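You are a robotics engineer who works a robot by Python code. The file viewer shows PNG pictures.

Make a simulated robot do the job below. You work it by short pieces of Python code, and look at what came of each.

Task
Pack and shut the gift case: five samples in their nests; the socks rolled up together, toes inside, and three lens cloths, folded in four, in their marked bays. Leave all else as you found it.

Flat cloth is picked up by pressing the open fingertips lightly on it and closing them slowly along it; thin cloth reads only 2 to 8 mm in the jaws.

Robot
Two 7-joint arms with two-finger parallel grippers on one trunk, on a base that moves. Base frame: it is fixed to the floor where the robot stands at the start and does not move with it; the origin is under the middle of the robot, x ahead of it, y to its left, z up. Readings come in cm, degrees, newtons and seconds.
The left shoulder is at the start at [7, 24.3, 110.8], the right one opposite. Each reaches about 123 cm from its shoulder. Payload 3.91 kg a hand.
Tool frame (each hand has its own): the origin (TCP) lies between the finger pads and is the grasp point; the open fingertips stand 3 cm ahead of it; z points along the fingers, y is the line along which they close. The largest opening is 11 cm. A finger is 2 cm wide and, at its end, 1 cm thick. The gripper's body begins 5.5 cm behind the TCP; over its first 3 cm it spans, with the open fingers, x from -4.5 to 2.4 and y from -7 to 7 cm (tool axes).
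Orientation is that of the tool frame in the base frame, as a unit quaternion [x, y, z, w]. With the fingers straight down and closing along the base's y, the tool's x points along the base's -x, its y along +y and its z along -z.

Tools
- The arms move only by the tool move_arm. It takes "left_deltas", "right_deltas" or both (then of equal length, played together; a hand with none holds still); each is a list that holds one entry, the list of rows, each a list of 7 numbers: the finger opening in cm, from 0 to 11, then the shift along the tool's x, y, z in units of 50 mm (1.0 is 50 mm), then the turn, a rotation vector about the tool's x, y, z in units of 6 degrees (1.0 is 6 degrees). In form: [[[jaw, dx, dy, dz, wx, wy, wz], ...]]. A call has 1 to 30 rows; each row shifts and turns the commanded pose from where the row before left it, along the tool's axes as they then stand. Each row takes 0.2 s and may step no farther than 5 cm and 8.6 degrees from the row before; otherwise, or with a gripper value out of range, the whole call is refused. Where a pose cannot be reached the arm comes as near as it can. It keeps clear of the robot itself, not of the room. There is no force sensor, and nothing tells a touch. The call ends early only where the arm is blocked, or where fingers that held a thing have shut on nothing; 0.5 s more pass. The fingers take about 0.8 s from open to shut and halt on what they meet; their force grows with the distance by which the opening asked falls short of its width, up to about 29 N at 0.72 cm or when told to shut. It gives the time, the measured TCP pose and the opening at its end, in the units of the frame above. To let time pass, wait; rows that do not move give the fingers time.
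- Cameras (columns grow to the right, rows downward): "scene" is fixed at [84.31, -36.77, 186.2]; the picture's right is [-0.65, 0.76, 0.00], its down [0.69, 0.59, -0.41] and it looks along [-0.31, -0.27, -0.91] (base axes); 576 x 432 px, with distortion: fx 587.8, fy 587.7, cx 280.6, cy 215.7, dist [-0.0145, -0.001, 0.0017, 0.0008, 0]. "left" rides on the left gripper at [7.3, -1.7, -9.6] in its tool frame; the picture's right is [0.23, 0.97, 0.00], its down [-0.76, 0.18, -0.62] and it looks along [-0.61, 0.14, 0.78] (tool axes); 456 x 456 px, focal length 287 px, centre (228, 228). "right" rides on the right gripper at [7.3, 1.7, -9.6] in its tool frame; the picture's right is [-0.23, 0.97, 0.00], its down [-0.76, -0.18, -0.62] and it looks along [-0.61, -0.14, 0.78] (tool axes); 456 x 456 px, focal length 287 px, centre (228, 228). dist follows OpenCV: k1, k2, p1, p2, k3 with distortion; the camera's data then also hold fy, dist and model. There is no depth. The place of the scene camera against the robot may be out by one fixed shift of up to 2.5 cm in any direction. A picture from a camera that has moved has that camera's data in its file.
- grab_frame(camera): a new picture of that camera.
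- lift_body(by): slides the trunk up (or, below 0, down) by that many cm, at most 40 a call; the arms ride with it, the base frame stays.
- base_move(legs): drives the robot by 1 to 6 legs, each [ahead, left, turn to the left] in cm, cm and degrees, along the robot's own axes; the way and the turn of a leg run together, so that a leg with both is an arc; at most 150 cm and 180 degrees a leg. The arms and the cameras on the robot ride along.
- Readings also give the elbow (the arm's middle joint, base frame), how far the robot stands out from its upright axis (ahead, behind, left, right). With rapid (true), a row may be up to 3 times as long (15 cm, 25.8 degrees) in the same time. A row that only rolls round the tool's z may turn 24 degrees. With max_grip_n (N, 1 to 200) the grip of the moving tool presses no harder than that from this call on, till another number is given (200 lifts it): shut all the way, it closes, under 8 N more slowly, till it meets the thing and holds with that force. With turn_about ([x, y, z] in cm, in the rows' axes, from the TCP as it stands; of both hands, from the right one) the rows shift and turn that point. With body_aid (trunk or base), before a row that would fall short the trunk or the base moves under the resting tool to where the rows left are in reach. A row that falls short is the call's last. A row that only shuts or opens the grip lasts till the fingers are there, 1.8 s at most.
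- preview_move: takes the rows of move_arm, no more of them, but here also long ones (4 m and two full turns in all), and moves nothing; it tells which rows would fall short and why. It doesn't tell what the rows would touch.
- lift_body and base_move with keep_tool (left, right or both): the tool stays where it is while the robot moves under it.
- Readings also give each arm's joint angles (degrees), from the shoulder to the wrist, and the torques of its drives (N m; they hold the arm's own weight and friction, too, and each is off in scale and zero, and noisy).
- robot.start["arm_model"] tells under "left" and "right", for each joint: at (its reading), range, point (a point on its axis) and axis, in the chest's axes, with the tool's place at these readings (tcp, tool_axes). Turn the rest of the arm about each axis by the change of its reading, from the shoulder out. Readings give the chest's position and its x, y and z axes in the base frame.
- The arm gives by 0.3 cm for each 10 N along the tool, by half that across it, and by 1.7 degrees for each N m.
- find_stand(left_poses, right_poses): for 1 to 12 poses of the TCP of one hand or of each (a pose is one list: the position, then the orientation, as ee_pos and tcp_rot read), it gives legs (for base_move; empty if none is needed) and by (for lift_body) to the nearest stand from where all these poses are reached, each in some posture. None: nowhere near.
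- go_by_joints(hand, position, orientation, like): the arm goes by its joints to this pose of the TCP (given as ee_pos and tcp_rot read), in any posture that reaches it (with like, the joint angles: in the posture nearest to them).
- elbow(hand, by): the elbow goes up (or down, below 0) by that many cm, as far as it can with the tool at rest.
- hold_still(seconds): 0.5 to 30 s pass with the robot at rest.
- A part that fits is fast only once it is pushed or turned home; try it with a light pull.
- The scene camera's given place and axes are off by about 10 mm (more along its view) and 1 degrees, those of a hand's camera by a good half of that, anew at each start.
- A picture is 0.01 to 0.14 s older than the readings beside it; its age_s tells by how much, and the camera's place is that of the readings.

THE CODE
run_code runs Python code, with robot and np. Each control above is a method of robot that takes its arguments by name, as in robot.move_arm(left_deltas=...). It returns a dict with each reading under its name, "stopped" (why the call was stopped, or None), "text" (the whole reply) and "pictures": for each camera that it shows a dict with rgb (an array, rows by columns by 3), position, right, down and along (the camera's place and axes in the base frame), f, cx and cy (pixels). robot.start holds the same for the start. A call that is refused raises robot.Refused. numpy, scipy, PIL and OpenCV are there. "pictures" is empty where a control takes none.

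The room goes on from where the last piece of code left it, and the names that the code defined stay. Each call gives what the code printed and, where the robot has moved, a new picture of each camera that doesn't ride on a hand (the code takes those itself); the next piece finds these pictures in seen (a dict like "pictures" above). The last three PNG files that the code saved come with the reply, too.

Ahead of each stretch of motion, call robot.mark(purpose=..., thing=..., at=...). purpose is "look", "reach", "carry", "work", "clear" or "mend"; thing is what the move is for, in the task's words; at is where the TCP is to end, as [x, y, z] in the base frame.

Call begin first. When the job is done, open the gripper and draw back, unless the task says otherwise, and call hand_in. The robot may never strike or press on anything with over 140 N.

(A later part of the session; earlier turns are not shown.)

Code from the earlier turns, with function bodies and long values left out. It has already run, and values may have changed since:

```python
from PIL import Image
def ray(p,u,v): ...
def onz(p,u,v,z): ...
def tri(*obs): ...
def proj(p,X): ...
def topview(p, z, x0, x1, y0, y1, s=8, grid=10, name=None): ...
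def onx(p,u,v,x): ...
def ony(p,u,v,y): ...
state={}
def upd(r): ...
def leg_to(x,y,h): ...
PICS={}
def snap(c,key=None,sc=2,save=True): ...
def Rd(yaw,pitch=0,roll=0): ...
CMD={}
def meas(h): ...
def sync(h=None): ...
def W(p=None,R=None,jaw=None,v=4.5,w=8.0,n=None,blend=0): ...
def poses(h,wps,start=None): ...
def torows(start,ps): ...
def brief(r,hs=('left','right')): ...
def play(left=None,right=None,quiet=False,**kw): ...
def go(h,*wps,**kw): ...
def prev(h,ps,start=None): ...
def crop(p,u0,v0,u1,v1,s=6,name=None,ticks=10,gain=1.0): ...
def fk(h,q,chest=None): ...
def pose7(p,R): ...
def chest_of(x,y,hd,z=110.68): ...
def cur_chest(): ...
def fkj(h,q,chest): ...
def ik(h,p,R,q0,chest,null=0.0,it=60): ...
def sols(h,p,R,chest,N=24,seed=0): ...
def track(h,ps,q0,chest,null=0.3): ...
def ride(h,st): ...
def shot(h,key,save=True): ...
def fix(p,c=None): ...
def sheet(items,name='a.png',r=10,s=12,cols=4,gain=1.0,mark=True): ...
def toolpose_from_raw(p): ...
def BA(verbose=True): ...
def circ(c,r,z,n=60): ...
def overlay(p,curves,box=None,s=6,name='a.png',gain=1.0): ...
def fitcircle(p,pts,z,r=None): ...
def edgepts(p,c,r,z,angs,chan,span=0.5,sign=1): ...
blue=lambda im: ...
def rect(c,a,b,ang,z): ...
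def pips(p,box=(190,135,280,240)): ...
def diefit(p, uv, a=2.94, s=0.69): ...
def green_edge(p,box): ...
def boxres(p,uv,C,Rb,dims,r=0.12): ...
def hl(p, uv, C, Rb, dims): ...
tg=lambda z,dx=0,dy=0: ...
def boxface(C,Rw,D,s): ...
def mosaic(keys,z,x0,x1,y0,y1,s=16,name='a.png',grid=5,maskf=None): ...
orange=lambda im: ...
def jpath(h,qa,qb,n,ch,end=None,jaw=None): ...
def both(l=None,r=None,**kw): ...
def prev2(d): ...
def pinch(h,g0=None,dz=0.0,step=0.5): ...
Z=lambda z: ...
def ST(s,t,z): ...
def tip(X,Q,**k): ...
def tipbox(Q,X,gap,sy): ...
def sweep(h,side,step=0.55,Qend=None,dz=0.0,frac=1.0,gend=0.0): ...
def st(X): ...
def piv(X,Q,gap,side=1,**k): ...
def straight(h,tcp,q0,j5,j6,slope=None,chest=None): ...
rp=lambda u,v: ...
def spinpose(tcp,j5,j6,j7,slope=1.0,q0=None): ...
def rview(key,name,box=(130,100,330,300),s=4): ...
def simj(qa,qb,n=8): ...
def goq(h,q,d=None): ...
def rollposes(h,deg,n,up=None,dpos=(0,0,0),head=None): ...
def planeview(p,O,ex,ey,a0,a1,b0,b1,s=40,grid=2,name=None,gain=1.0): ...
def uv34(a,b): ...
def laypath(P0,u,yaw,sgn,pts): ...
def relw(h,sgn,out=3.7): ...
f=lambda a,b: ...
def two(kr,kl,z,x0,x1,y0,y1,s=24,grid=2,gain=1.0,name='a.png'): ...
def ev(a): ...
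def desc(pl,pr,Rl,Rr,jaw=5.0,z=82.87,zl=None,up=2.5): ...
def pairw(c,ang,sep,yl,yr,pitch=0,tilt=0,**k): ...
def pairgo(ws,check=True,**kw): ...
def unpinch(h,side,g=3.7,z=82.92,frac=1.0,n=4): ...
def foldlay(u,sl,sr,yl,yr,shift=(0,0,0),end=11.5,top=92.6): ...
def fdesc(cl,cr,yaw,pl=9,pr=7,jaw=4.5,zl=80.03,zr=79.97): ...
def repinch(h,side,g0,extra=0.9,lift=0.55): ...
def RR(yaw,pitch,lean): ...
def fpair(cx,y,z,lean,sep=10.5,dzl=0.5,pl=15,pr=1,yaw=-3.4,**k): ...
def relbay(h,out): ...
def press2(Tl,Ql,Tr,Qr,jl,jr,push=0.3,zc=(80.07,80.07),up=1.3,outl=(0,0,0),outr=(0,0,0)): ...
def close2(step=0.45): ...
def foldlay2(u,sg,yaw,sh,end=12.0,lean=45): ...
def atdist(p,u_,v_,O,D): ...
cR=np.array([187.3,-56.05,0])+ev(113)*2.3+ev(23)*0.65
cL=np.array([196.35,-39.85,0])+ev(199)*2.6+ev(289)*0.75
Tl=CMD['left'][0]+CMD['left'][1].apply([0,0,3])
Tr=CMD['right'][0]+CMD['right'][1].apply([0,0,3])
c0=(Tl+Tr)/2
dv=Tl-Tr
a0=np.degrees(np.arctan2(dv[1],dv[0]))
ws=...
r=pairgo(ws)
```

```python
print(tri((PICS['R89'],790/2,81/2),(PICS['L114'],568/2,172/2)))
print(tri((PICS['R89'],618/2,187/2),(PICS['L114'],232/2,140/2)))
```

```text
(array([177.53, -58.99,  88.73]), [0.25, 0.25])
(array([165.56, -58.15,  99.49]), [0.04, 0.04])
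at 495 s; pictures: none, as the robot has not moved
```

```python
ws=[pairw([166.5,-68,106.5],-3,16.4,-93,-93,0,7,v=3.0,blend=2),
    pairw([166.8,-62,99],-3,16.4,-93,-93,0,7,v=3.0,blend=4),
    pairw([167.3,-50,88.5],-3,16.4,-93,-93,0,5,v=3.2,blend=4),
    pairw([167.9,-38,82],-3,16.4,-93,-93,0,2,v=2.8,blend=1.5),
    pairw([168,-35,80.2],-3,16.4,-93,-93,0,0,v=1.6)]
r=pairgo(ws);shot('right','R90');shot('left','L115')
```

```text
t=500.3 left: pos [176.08 -35.51  83.37] err [-0.11 -0.08  0.17] rot err [ 0.1 -0.2 -0.1] gap 0.16 elbow [223.0, -32.6, 120.2] q [71.0, 48.8, -109.9, 127.3, 57.1, -71.9, 88.8]
t=500.3 right: pos [159.68 -34.54  83.2 ] err [-0.13  0.03  0.  ] rot err [ 0.   0.2 -0.2] gap 0.18 elbow [114.2, -35.5, 123.6] q [80.2, 26.5, -118.8, 120.6, 63.4, -67.1, 99.3]
at 500 s; pictures: scene, right.png, left.png
```

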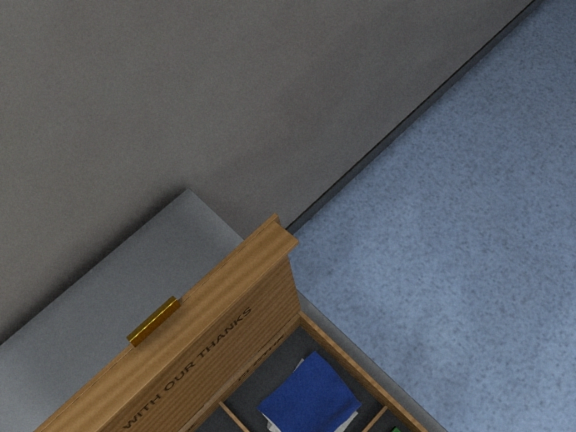

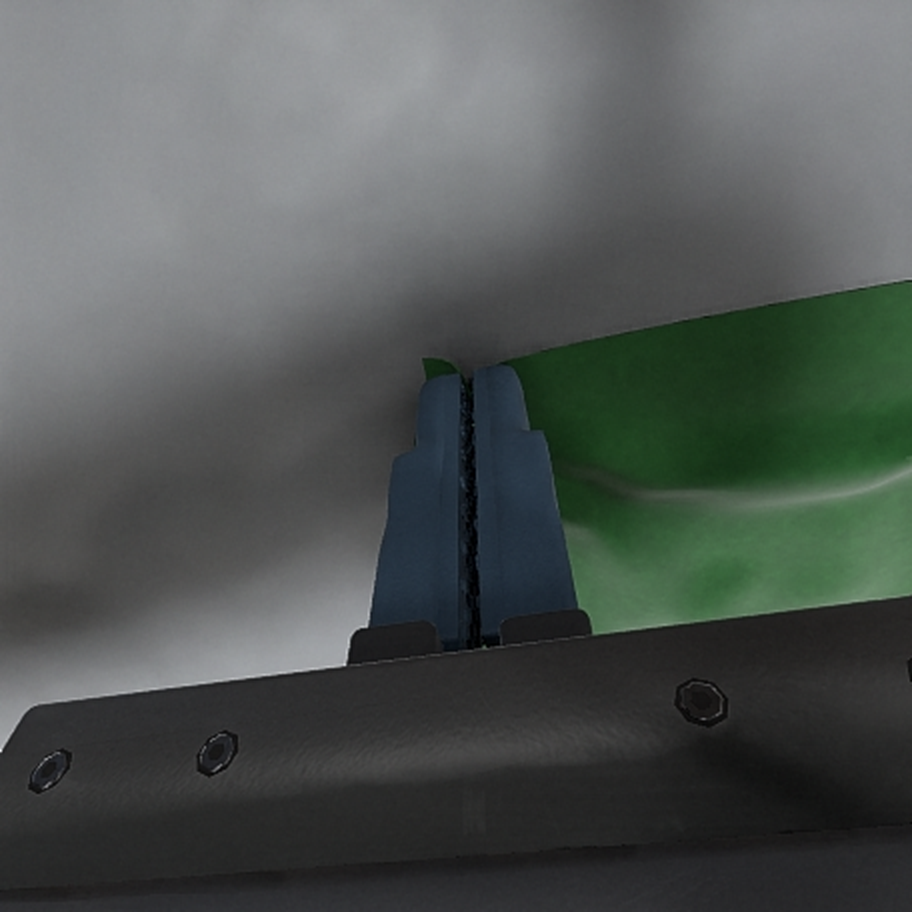

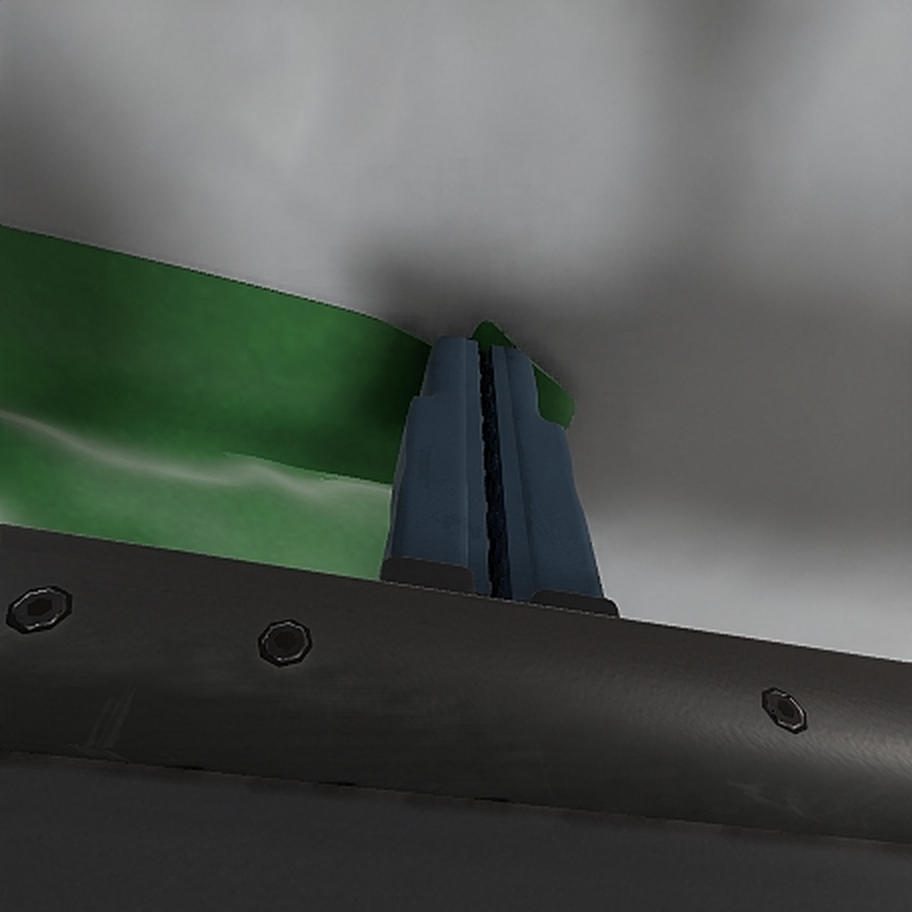

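```python
l=unpinch('left',-1,z=82.8);r=unpinch('right',1,z=82.9)
Rq=Rd(-93)
l+=poses('left',[W(l[-1][0]+[0,-1,5],n=2,blend=3),W([176,-48,95],n=4,blend=5),W([168,-53.5,99],Rq,jaw=4.5,n=3)],start=l[-1])
r+=poses('right',[W(r[-1][0]+Z(5),n=2,blend=3),W([159,-33.5,95],n=4,blend=3),W([167.5,-33,99],Rq,jaw=4.5,n=3)],start=r[-1])
d=dict(left=l,right=r);t=prev2(d);print(t,len(l),len(r))
if 'short' not in t:
    robot.mark(purpose='reach',thing='green lens cloth',at=[168,-36.5,83])
    play(**d);shot('right','R91');shot('left','L116');two('R91','L116',80.1,150,186,-64,-28,s=16,grid=2,gain=1.3)
```

```text
every row is in reach 15 15
t=504.3 left: pos [168.02 -53.55  98.97] err [ 0.02 -0.05 -0.03] rot err [ 0.   0.  -0.1] gap 4.55 elbow [215.4, -40.0, 128.9] q [84.3, 39.4, -100.2, 112.4, 79.9, -78.9, 76.9]
t=504.3 right: pos [167.42 -33.05  98.98] err [-0.08 -0.05 -0.02] rot err [ 0.2  0.2 -0.1] gap 4.55 elbow [119.9, -39.2, 132.4] q [89.6, 20.0, -109.2, 126.7, 77.5, -75.1, 106.0]
at 504 s; pictures: scene, right.png, left.png, a.png
```

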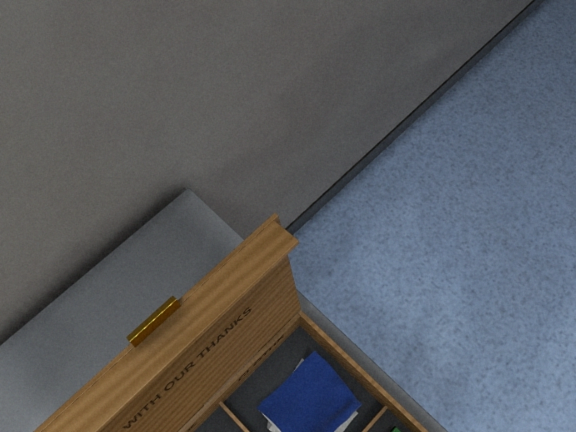

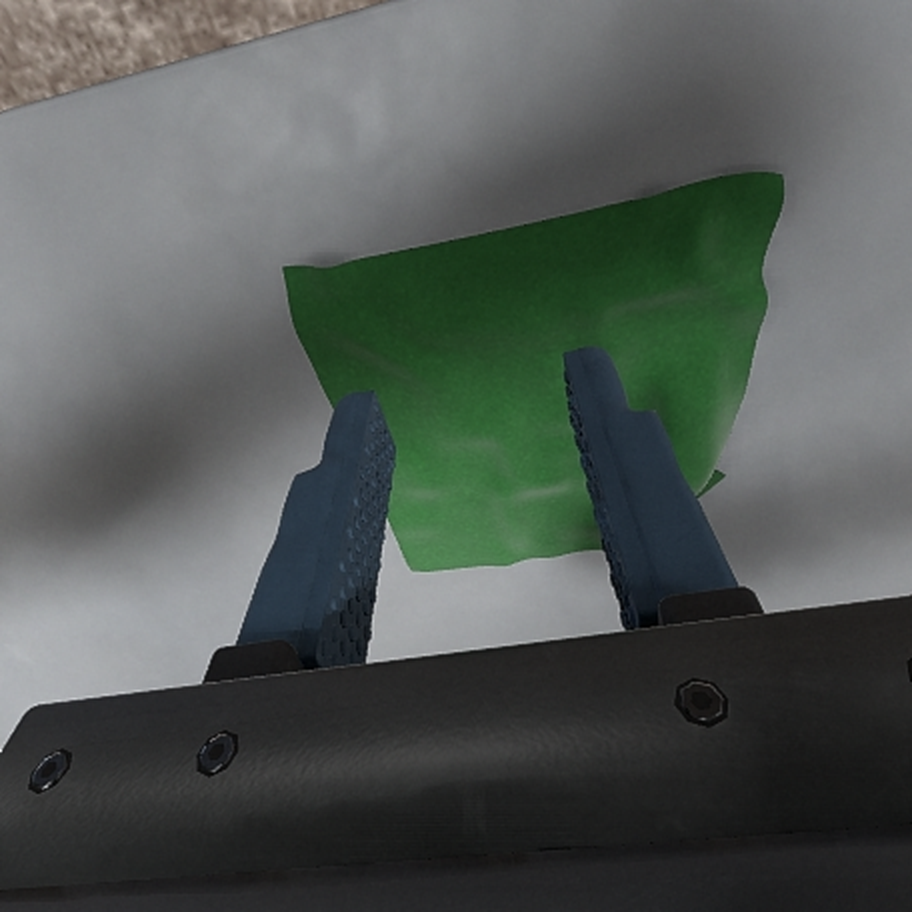

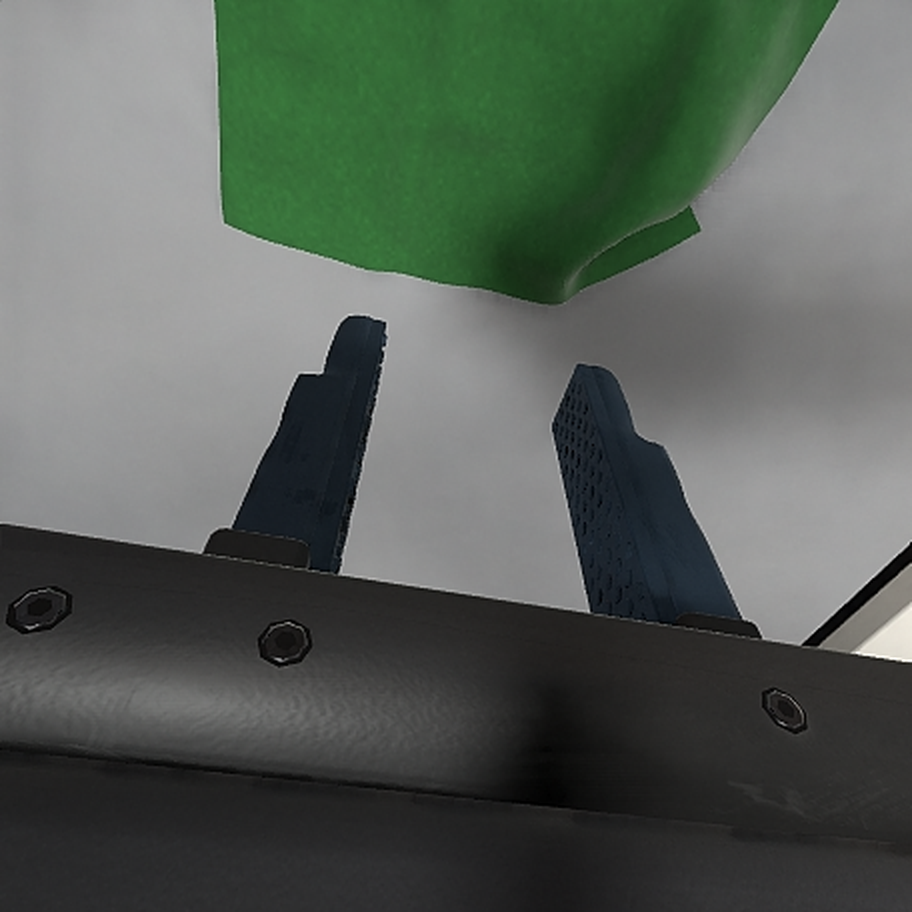

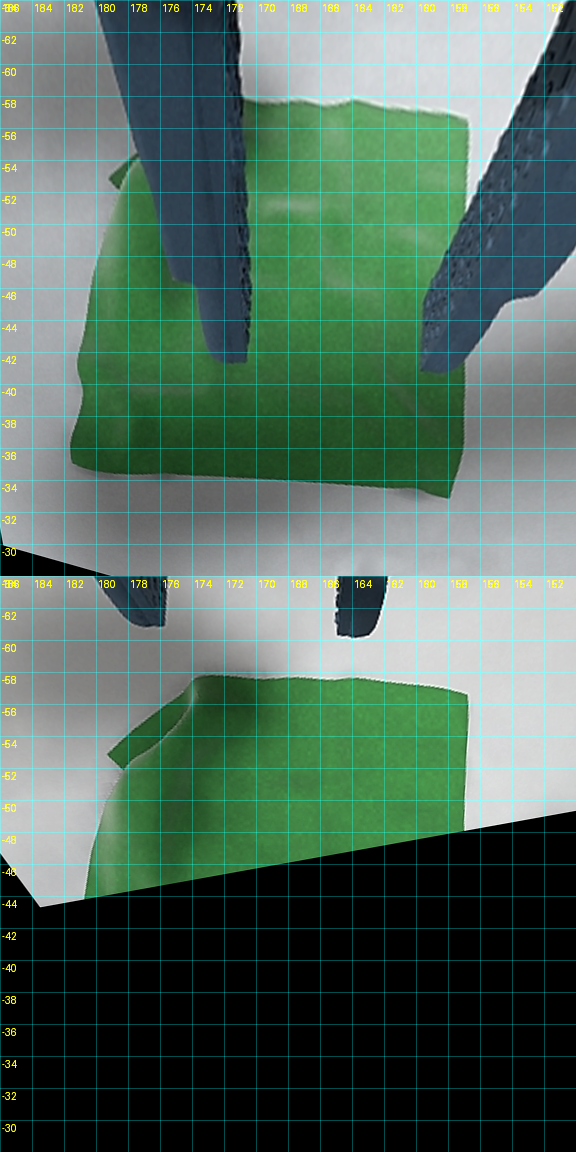

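```python
robot.mark(purpose='work',thing='green lens cloth',at=[180.2,-58.9,83])
r=press2((178.2,-53.3),Rd(-55),(170.2,-36.7),Rd(-94),0.0,4.5,push=0.2,up=2.8)
if r:
    p,q,j=CMD['left']
    ps=poses('left',[W(p+[2.0,-5.6,0],Rd(-93),n=6)])
    play(left=ps);shot('left','L117')
    ps=poses('left',[W(CMD['left'][0]+Z(4),n=2,blend=2),W([170.5,-54,94],Rd(-94),jaw=4.5,n=4)])
    play(left=ps);shot('left','L118');shot('right','R92',save=False);topview(PICS['L118'],80.1,152,186,-64,-42,s=26,grid=2,name='a.png')
```

```text
err [-0.03  0.03 -0.06] [-0.14  0.06 -0.05]
t=507.0 left: pos [178.18 -53.37  83.06] err [-0.05 -0.04  0.13] rot err [0.3 0.4 0.1] gap 0.0 elbow [221.2, -34.3, 120.9] q [72.1, 46.5, -102.4, 107.6, 69.3, -69.7, 106.4]
t=507.0 right: pos [170.23 -36.74  83.05] err [-0.11  0.02  0.13] rot err [-0.1  0.2 -0.2] gap 4.19 elbow [124.1, -39.4, 122.1] q [79.0, 15.2, -115.8, 112.5, 67.4, -68.5, 102.6]
t=508.6 left: pos [180.19 -58.94  83.06] err [-0.04 -0.01  0.13] rot err [ 0.3  0.3 -0.2] gap 0.0 elbow [220.1, -35.8, 123.2] q [76.3, 45.1, -105.9, 100.6, 74.6, -66.7, 62.6]
t=510.3 left: pos [170.57 -54.06  93.96] err [ 0.07 -0.06 -0.04] rot err [ 0.2 -0.2 -0.1] gap 4.51 elbow [216.8, -38.9, 126.8] q [81.6, 41.1, -102.4, 110.8, 76.7, -75.4, 73.7]
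at 510 s; pictures: scene, left.png, a.png
```

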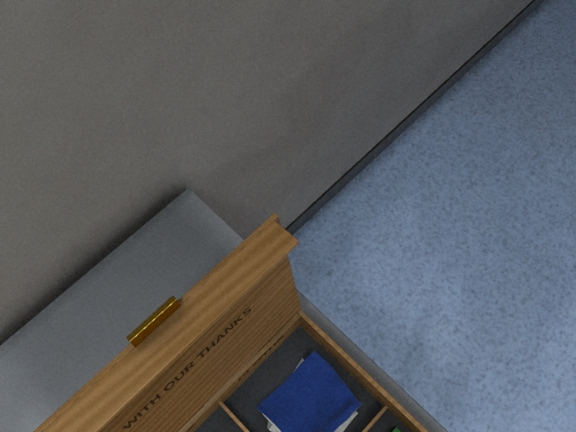

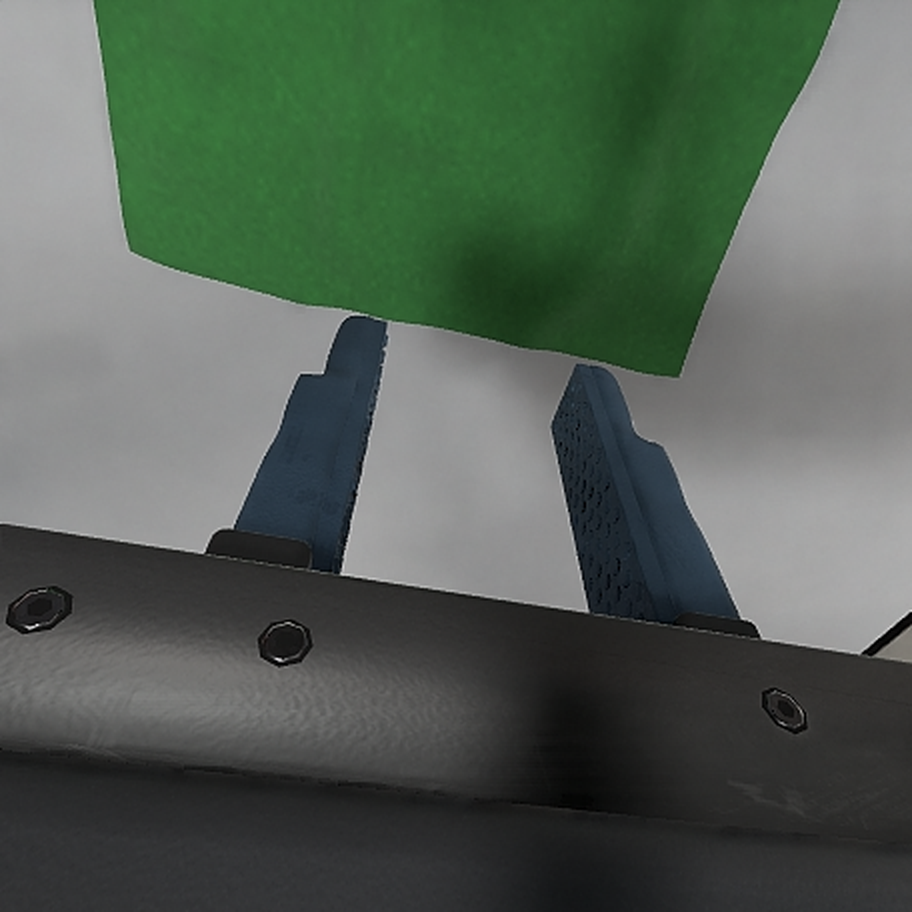

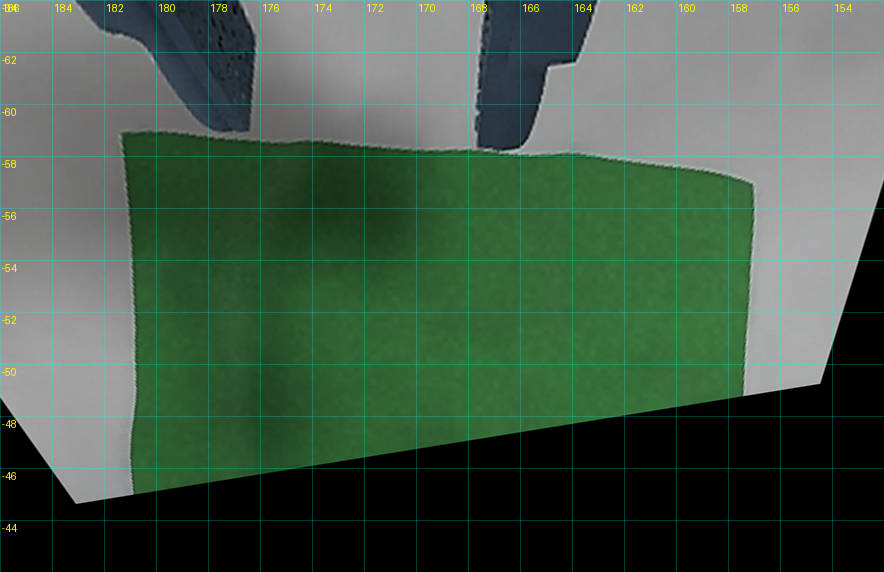

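```python
yw=-92.5
T=np.array([169.8,-55.8,80.07]);Rq=Rd(yw)
robot.mark(purpose='reach',thing='green lens cloth',at=[169.8,-55.8,83])
go('left',tip(T+Z(1.3),Rq,jaw=4.3),quiet=True);el=meas('left')[0]-CMD['left'][0]
play(**both([tip(T-el-Z(0.3),Rq,n=2)],[W(CMD['right'][0]-Z(0.1),jaw=4.3,n=2)]))
shot('right','R93',save=False);shot('left','L119',save=False)
close2();shot('right','R94');shot('left','L120')
```

```text
t=512.5 left: pos [169.75 -55.8   83.06] err [-0.07 -0.06  0.28] rot err [-0.1 -0.2 -0.1] gap 4.21 elbow [213.5, -39.7, 121.6] q [75.5, 36.9, -105.7, 102.0, 71.8, -69.0, 73.1]
t=512.5 right: pos [170.24 -36.78  83.05] err [-0.1  -0.02  0.23] rot err [-0.2  0.3 -0.2] gap 4.21 elbow [124.2, -39.4, 122.1] q [78.9, 15.1, -115.7, 112.3, 67.6, -68.5, 102.4]
t=520.9 left: pos [169.72 -55.8   83.06] err [-0.1  -0.06  0.28] rot err [ 0.1 -0.2 -0.1] gap 0.53 elbow [213.6, -39.6, 121.5] q [75.4, 37.0, -105.5, 102.1, 71.7, -68.9, 73.1]
t=520.9 right: pos [170.22 -36.76  83.05] err [-0.12  0.    0.23] rot err [-0.2  0.3 -0.3] gap 0.41 elbow [124.2, -39.4, 122.1] q [78.9, 15.1, -115.7, 112.4, 67.6, -68.6, 102.3]
at 521 s; pictures: scene, right.png, left.png
```

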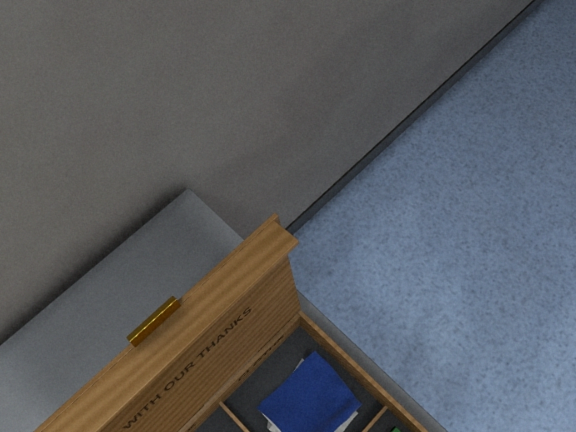

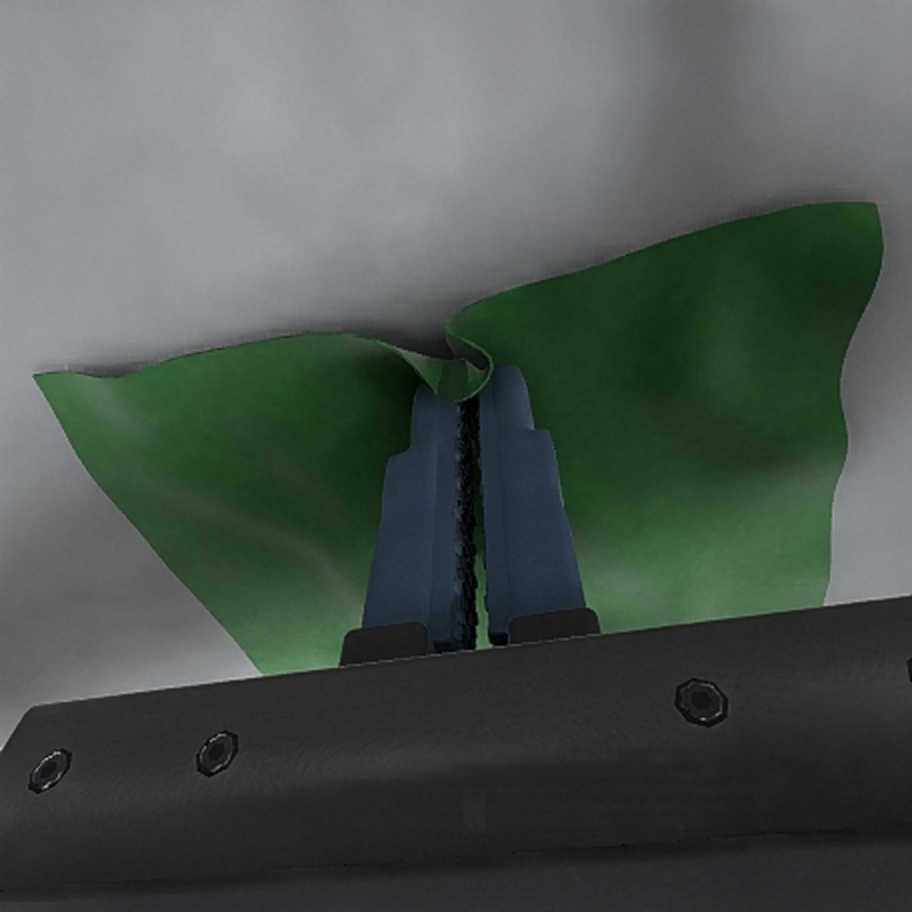

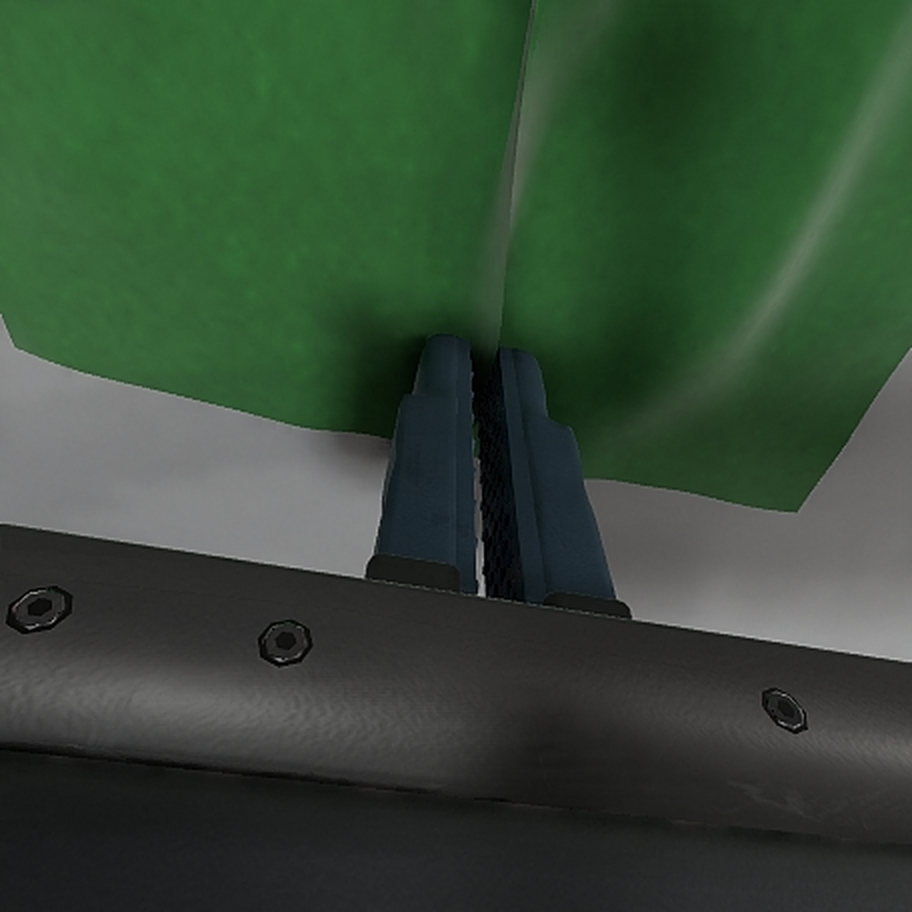

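```python
print('FR',onz(PICS['R94'],16.5,187.5,80.1),'FL',onz(PICS['R94'],438,102,80.1),'BR',onz(PICS['L120'],8,174,80.1),'BL',onz(PICS['L120'],399,256,80.1))
yw=-93;u=ev(yw-90)
for lean in (45,38,32):
    d=foldlay2(u,-1,yw,(-6,-4,0),lean=lean,end=12.5);t=prev2(d);print(lean,t,len(d['left']),d['right'][-1][0])
    if 'short' not in t: break
if 'short' not in t:
    robot.mark(purpose='work',thing='green lens cloth',at=d['right'][-1][0].round(1).tolist())
    play(**d);shot('right','R95');shot('left','L121')
```

```text
FR [160.13421892 -32.84059293  80.1       ] FL [179.33768696 -34.37964219  80.1       ] BR [158.64617616 -57.09979694  80.1       ] BL [180.14069342 -58.51044627  80.1       ]
45 every row is in reach 16 [149.73871767 -39.99477922  83.32132034]
t=522.4 left: pos [168.79 -57.03  95.37] err [19.57  1.94 12.05] rot err [45.1 -0.  -0.1] gap 0.0 elbow [214.7, -40.2, 127.7] q [83.0, 38.5, -101.9, 106.9, 79.2, -76.0, 72.7]
t=522.4 right: pos [169.15 -37.99  95.37] err [19.41  2.   12.05] rot err [44.9  0.5 -0.1] gap 0.18 elbow [121.6, -39.8, 130.5] q [87.7, 18.0, -110.3, 118.9, 77.3, -72.7, 100.5]
STOPPED stopped in row 6 (left hand): the held thing left the tool; the commanded pose is now the measured one 
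 time: 522.4
left_ee_pos: [168.79, -57.03, 95.37]
left_tcp_rot: [0.725, 0.689, -0.001, 0.0]
left_finger_gap: 0.0
left_joint angles: [83.0, 38.5, -101.9, 106.9, 79.2, -76.0, 72.7]
left_joint torques: [41.27, -4.12, 16.41, 5.1, 0.57, -0.43, -0.15]
left_elbow: [214.7, -40.2, 127.7]
right_ee_pos: [169.15, -37.99, 95.37]
right_tcp_rot: [0.724, 0.69, 0.003, -0.002]
right_finger_gap: 0.18
right_joint angles: [87.7, 18.0, -110.3, 118.9, 77.3, -72.7, 100.5]
right_joint torques: [37.31, -0.33, 17.64, 4.25, 0.21, -0.13, 0.41]
right_elbow: [121.6, -39.8, 130.5]
left joints allow a turn about the tool's z of: [240.0, -100.0]
right joints allow a turn about the tool's z of: [90.0, -270.0]
trunk travel left (down, up): [-78.4, 15.6]
robot x, y, heading: [164.87, 15.72, -95.4]
stands out: [78.0, 27.0, 64.0, 46.0]
chest position: [164.65, 14.49, 133.81]
chest axes: [[-0.0935, -0.9956, -0.0102], [0.9956, -0.0935, -0.0009], [0.0, -0.0102, 0.9999]]
stopped in row 6 (left hand): the held thing left the tool; the commanded pose is now the measured one
[]
at 523 s; pictures: scene, right.png, left.png
```

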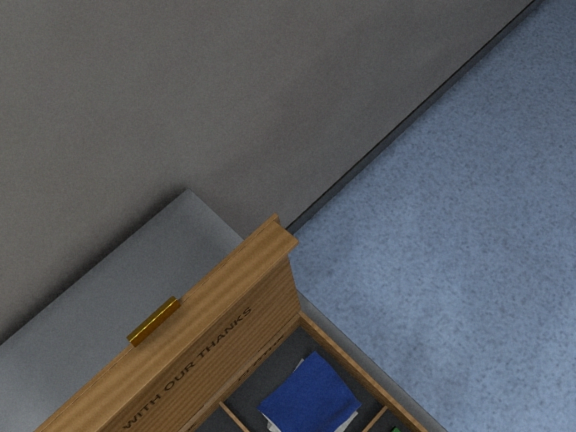

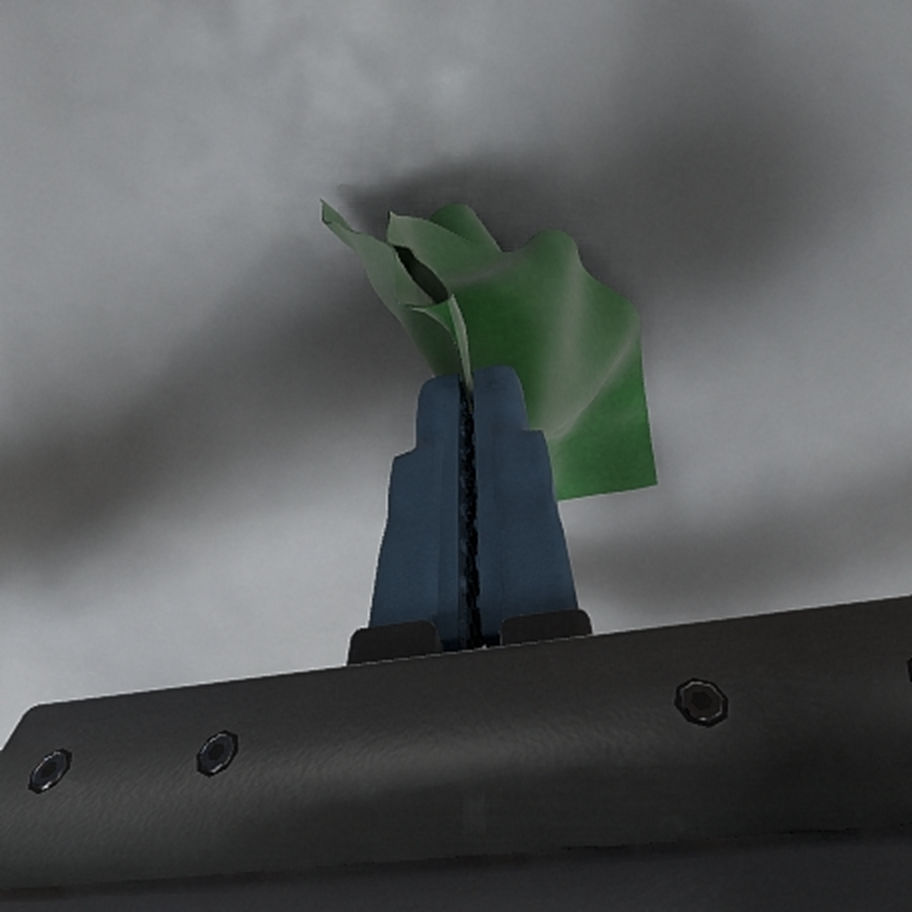

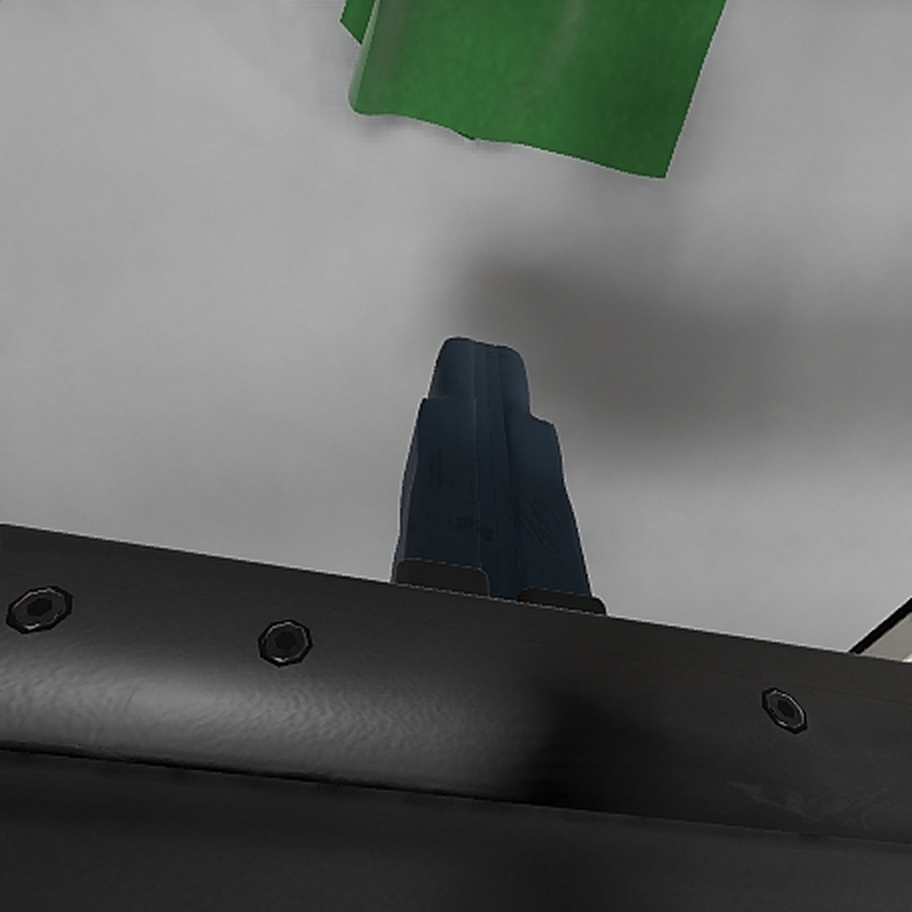

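```python
topview(PICS['L121'],80.2,156,184,-58,-44,s=36,grid=1,name='a.png')
topview(PICS['R95'],80.2,156,184,-58,-30,s=30,grid=2,name='b.png')
crop(PICS['L121'],155,0,275,90,8,'c.png',ticks=0,gain=1.5)
```

```text
at 523 s; pictures: a.png, b.png, c.png
```

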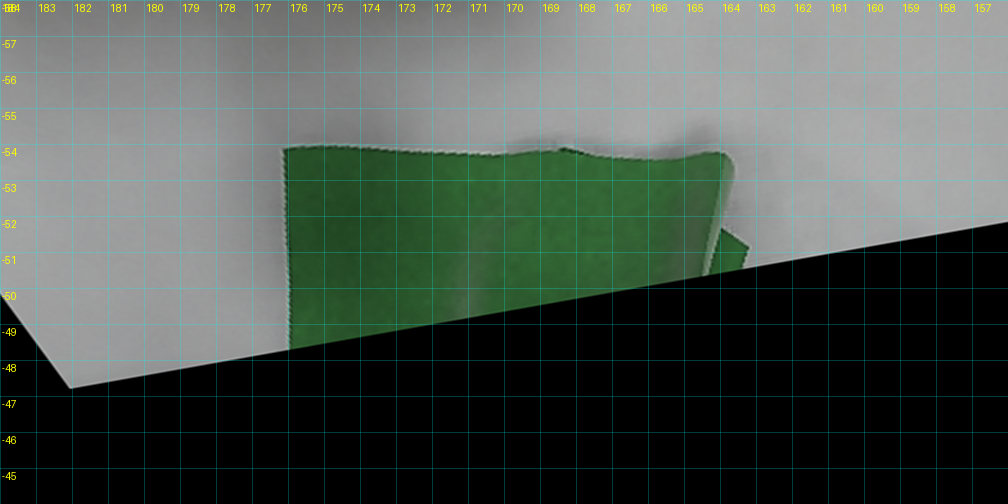

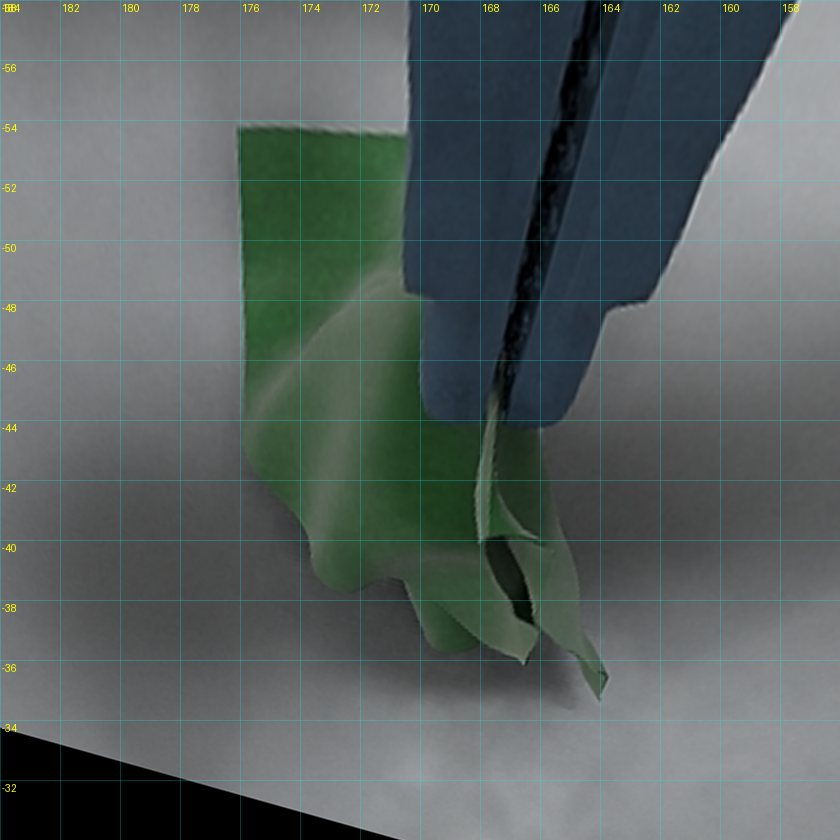

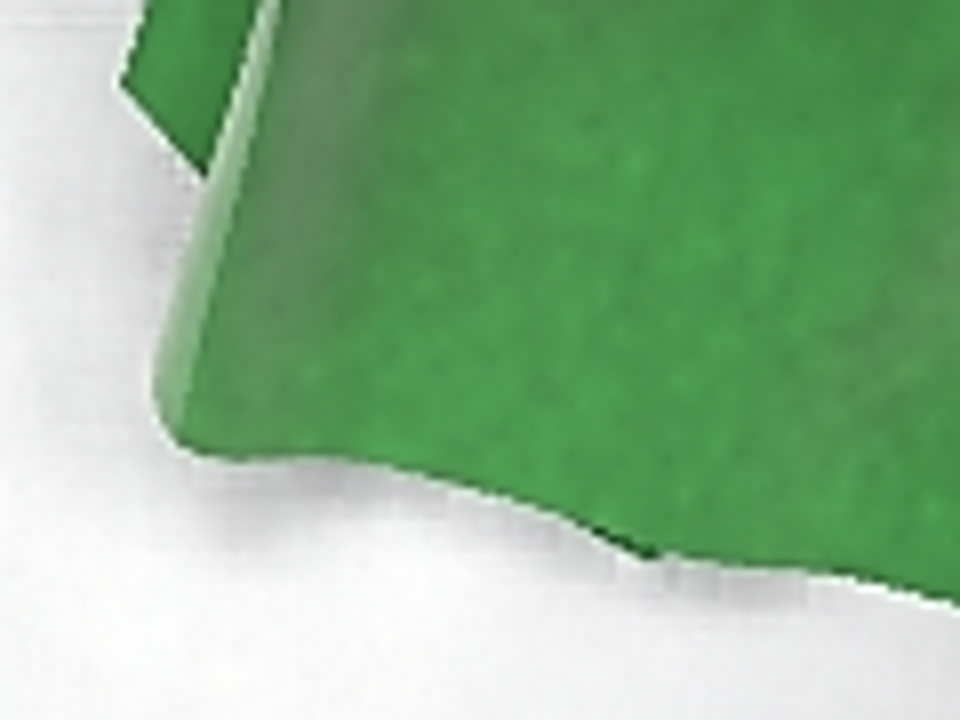

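```python
robot.mark(purpose='mend',thing='green lens cloth',at=[173.6,-53.1,83])
Rq=Rd(-92);T=np.array([173.6,-53.15,80.07])
d=both([tip(T+Z(1.3),Rq,jaw=3.7,v=3.5)],[W([168.5,-32.5,87.0],v=2.5)]);t=prev2(d);print(t)
if 'short' not in t:
    play(**d,quiet=True);el=meas('left')[0]-CMD['left'][0]
    l=poses('left',[tip(T-el-Z(0.28),Rq,n=2)])
    r=poses('right',[W([168.5,-32.0,86.0],jaw=3.3,n=2)])
    play(left=l,right=r)
    p,q,j=CMD['left'];l=[(p+Z(0.012*(k%2)),q,3.7+(1.3-3.7)*k/6) for k in range(1,7)]+[(p+Z(.012),q,0.0),(p,q,0.0),(p,q,0.0)]
    r=poses('right',[W([167,-32.5,93],n=2,blend=3),W([157,-45,96],Rd(-93),jaw=3.5,n=7)])
    play(left=l,right=r);shot('right','R96');shot('left','L122')
```

```text
every row is in reach
t=525.8 left: pos [173.56 -53.18  83.05] err [0.04 0.01 0.23] rot err [ 0.2 -0.   0.1] gap 3.7 elbow [217.4, -37.4, 121.8] q [74.9, 41.6, -106.0, 106.7, 70.0, -68.7, 73.7]
t=525.8 right: pos [168.53 -31.93  85.97] err [ 0.03  0.07 -0.03] rot err [0.1 0.1 0. ] gap 3.29 elbow [122.5, -39.1, 123.6] q [80.5, 16.9, -116.3, 120.2, 66.3, -70.4, 106.9]
t=528.2 left: pos [173.53 -53.28  83.06] err [ 0.01 -0.09  0.24] rot err [0.  0.2 0.3] gap 0.37 elbow [217.4, -37.5, 121.8] q [75.6, 41.6, -106.3, 106.8, 70.8, -68.9, 73.6]
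t=528.2 right: pos [156.99 -44.91  96.07] err [-0.01  0.09  0.07] rot err [-0.  -0.2 -0.2] gap 3.59 elbow [111.0, -34.7, 133.3] q [91.5, 30.4, -112.7, 117.8, 79.8, -70.0, 86.4]
at 528 s; pictures: scene, right.png, left.png
```

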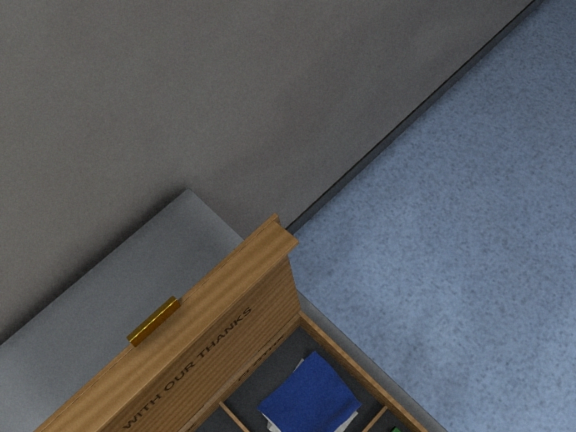

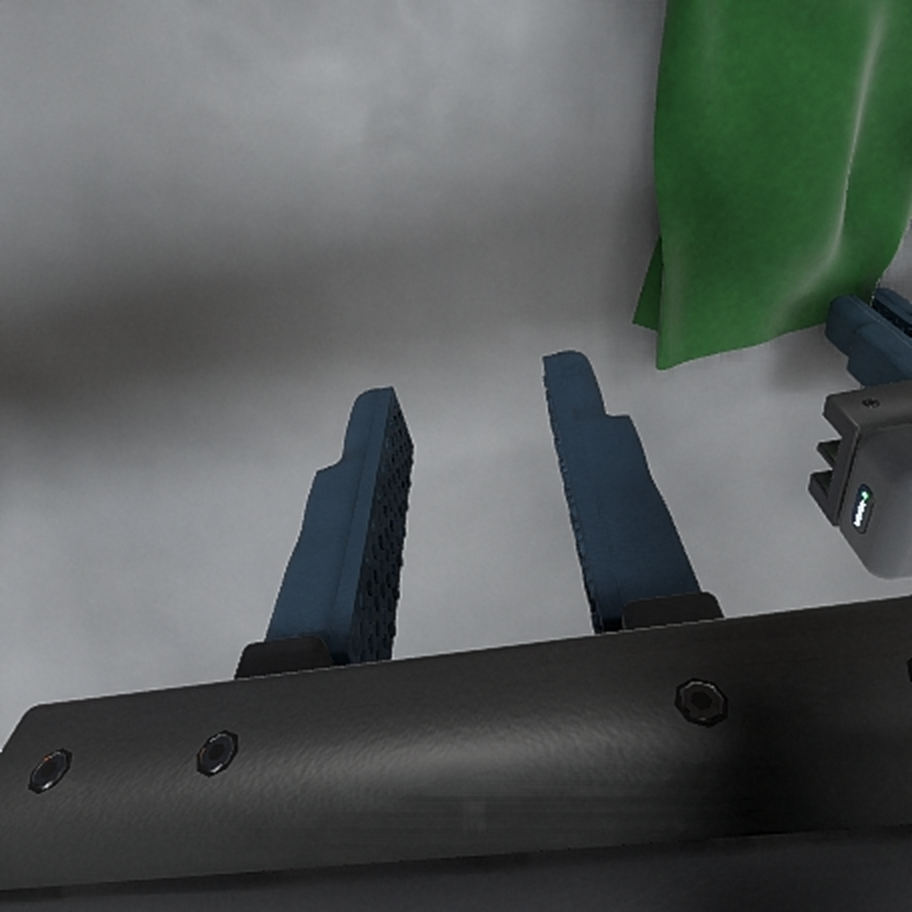

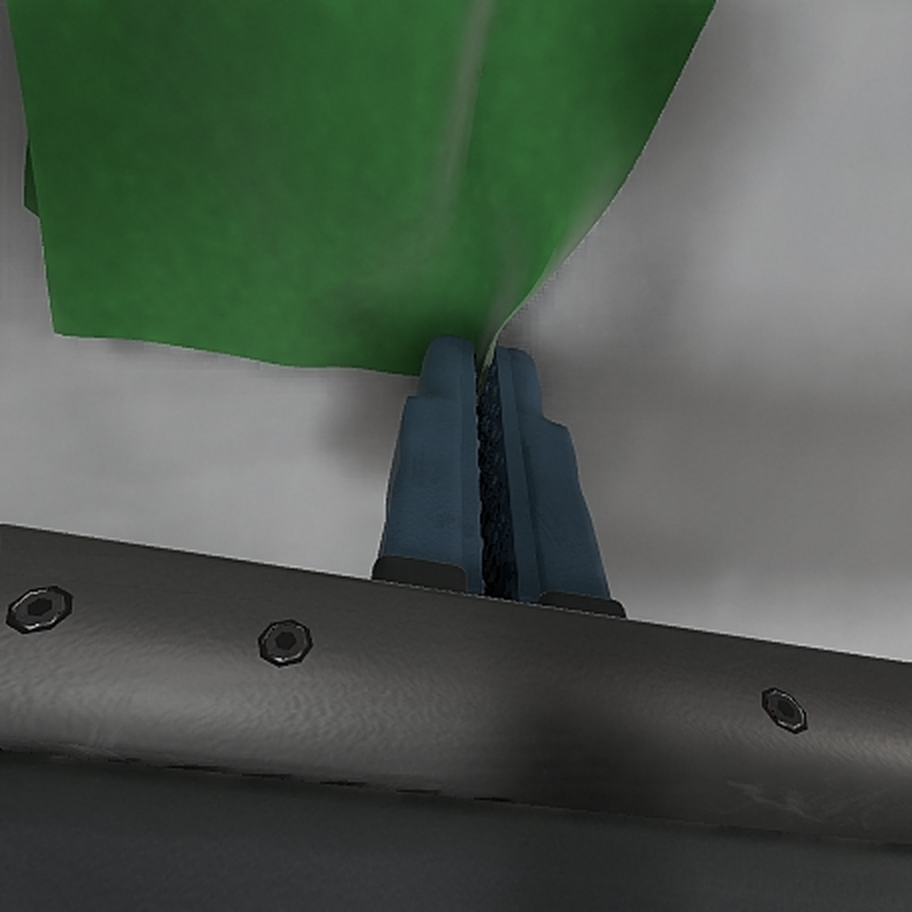

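```python
import inspect
shot('right','R97');shot('left','L123')
print(CMD)
print(state.keys())
```

```text
{'left': [array([173.52, -53.19,  82.82]), Rotation.from_matrix(array([[ 0.0348995 ,  0.99939083,  0.        ],
                            [ 0.99939083, -0.0348995 , -0.        ],
                            [-0.        ,  0.        , -1.        ]])), 0.0], 'right': [array([157., -45.,  96.]), Rotation.from_matrix(array([[ 0.05233596,  0.99862953, -0.        ],
                            [ 0.99862953, -0.05233596,  0.        ],
                            [ 0.        , -0.        , -1.        ]])), np.float64(3.5)]}
dict_keys(['stopped', 'time', 'left_ee_pos', 'left_tcp_rot', 'left_finger_gap', 'left_joint angles', 'left_joint torques', 'left_elbow', 'right_ee_pos', 'right_tcp_rot', 'right_finger_gap', 'right_joint angles', 'right_joint torques', 'right_elbow', 'trunk travel left (down, up)', 'robot x, y, heading', 'stands out', 'chest position', 'chest axes', 'arm_model', 'cut short', "left joints allow a turn about the tool's z of", "right joints allow a turn about the tool's z of", 'left hand out of reach, approached as far as the arm can', 'stopped in row 6 (left hand)'])
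at 528 s; pictures: right.png, left.png
```

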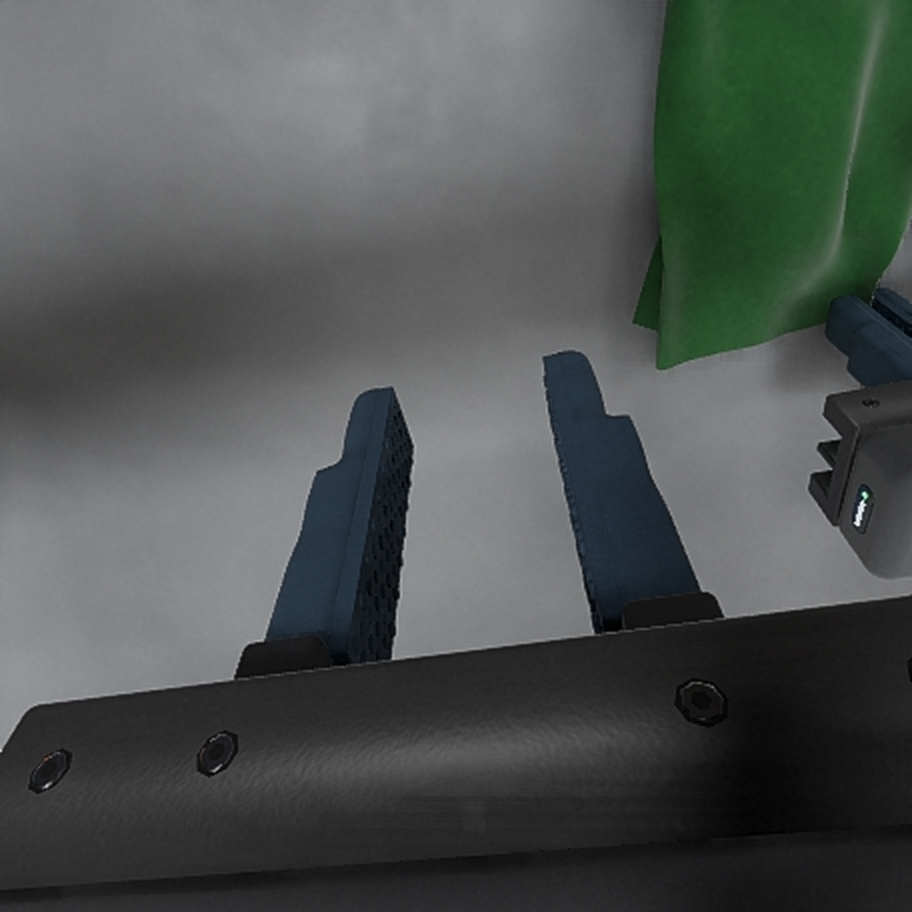

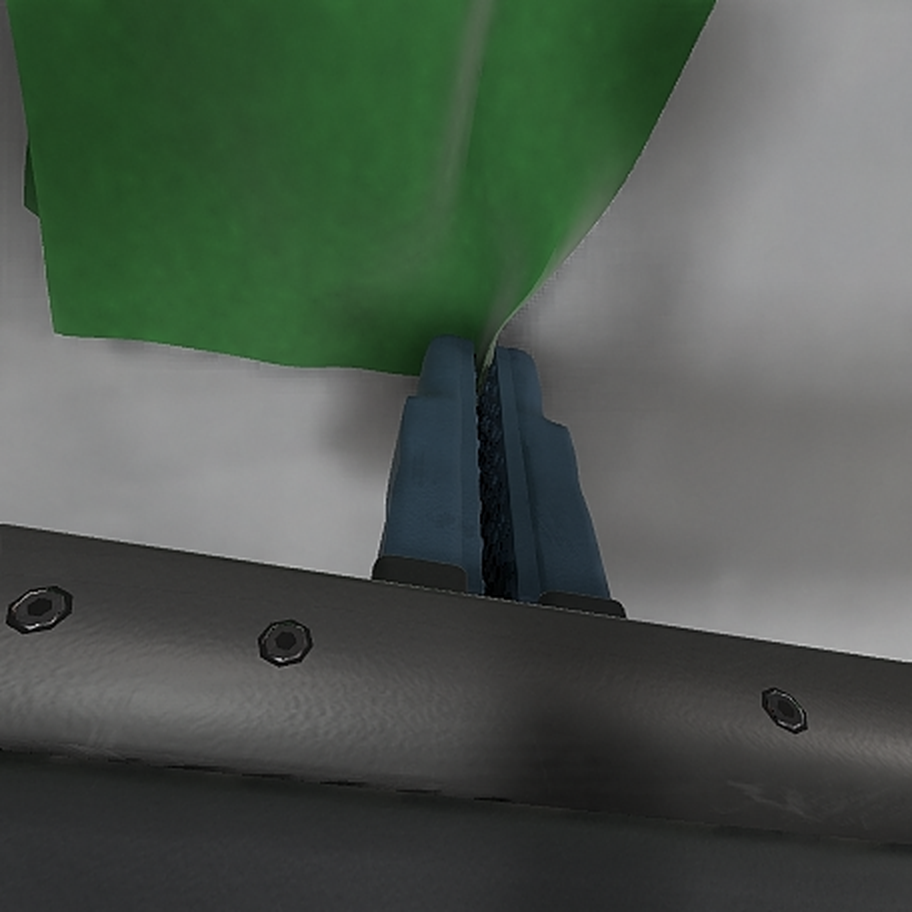

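```python
robot.mark(purpose='mend',thing='green lens cloth',at=[182,-53.3,88.5])
ps=poses('left',[tip([174.5,-53.25,82.5],Rd(-92),v=1.6,blend=1),tip([178,-53.3,85],Rd(-92),v=2.2,blend=2),tip([182,-53.3,85.5],Rd(-92),v=2.2)])
t=prev('left',ps);print(t)
if 'short' not in t:
    play(left=ps)
    shot('right','R98');shot('left','L124')
    two('R98','L124',80.1,156,188,-60,-36,s=24,grid=2,gain=1.4)
```

```text
every row is in reach
t=529.9 left: pos [182.06 -53.32  88.57] err [ 0.06 -0.02  0.07] rot err [0.1 0.2 0.3] gap 0.18 elbow [224.5, -32.8, 126.1] q [79.3, 51.2, -105.9, 111.8, 73.7, -70.2, 67.5]
at 530 s; pictures: scene, right.png, left.png, a.png
```

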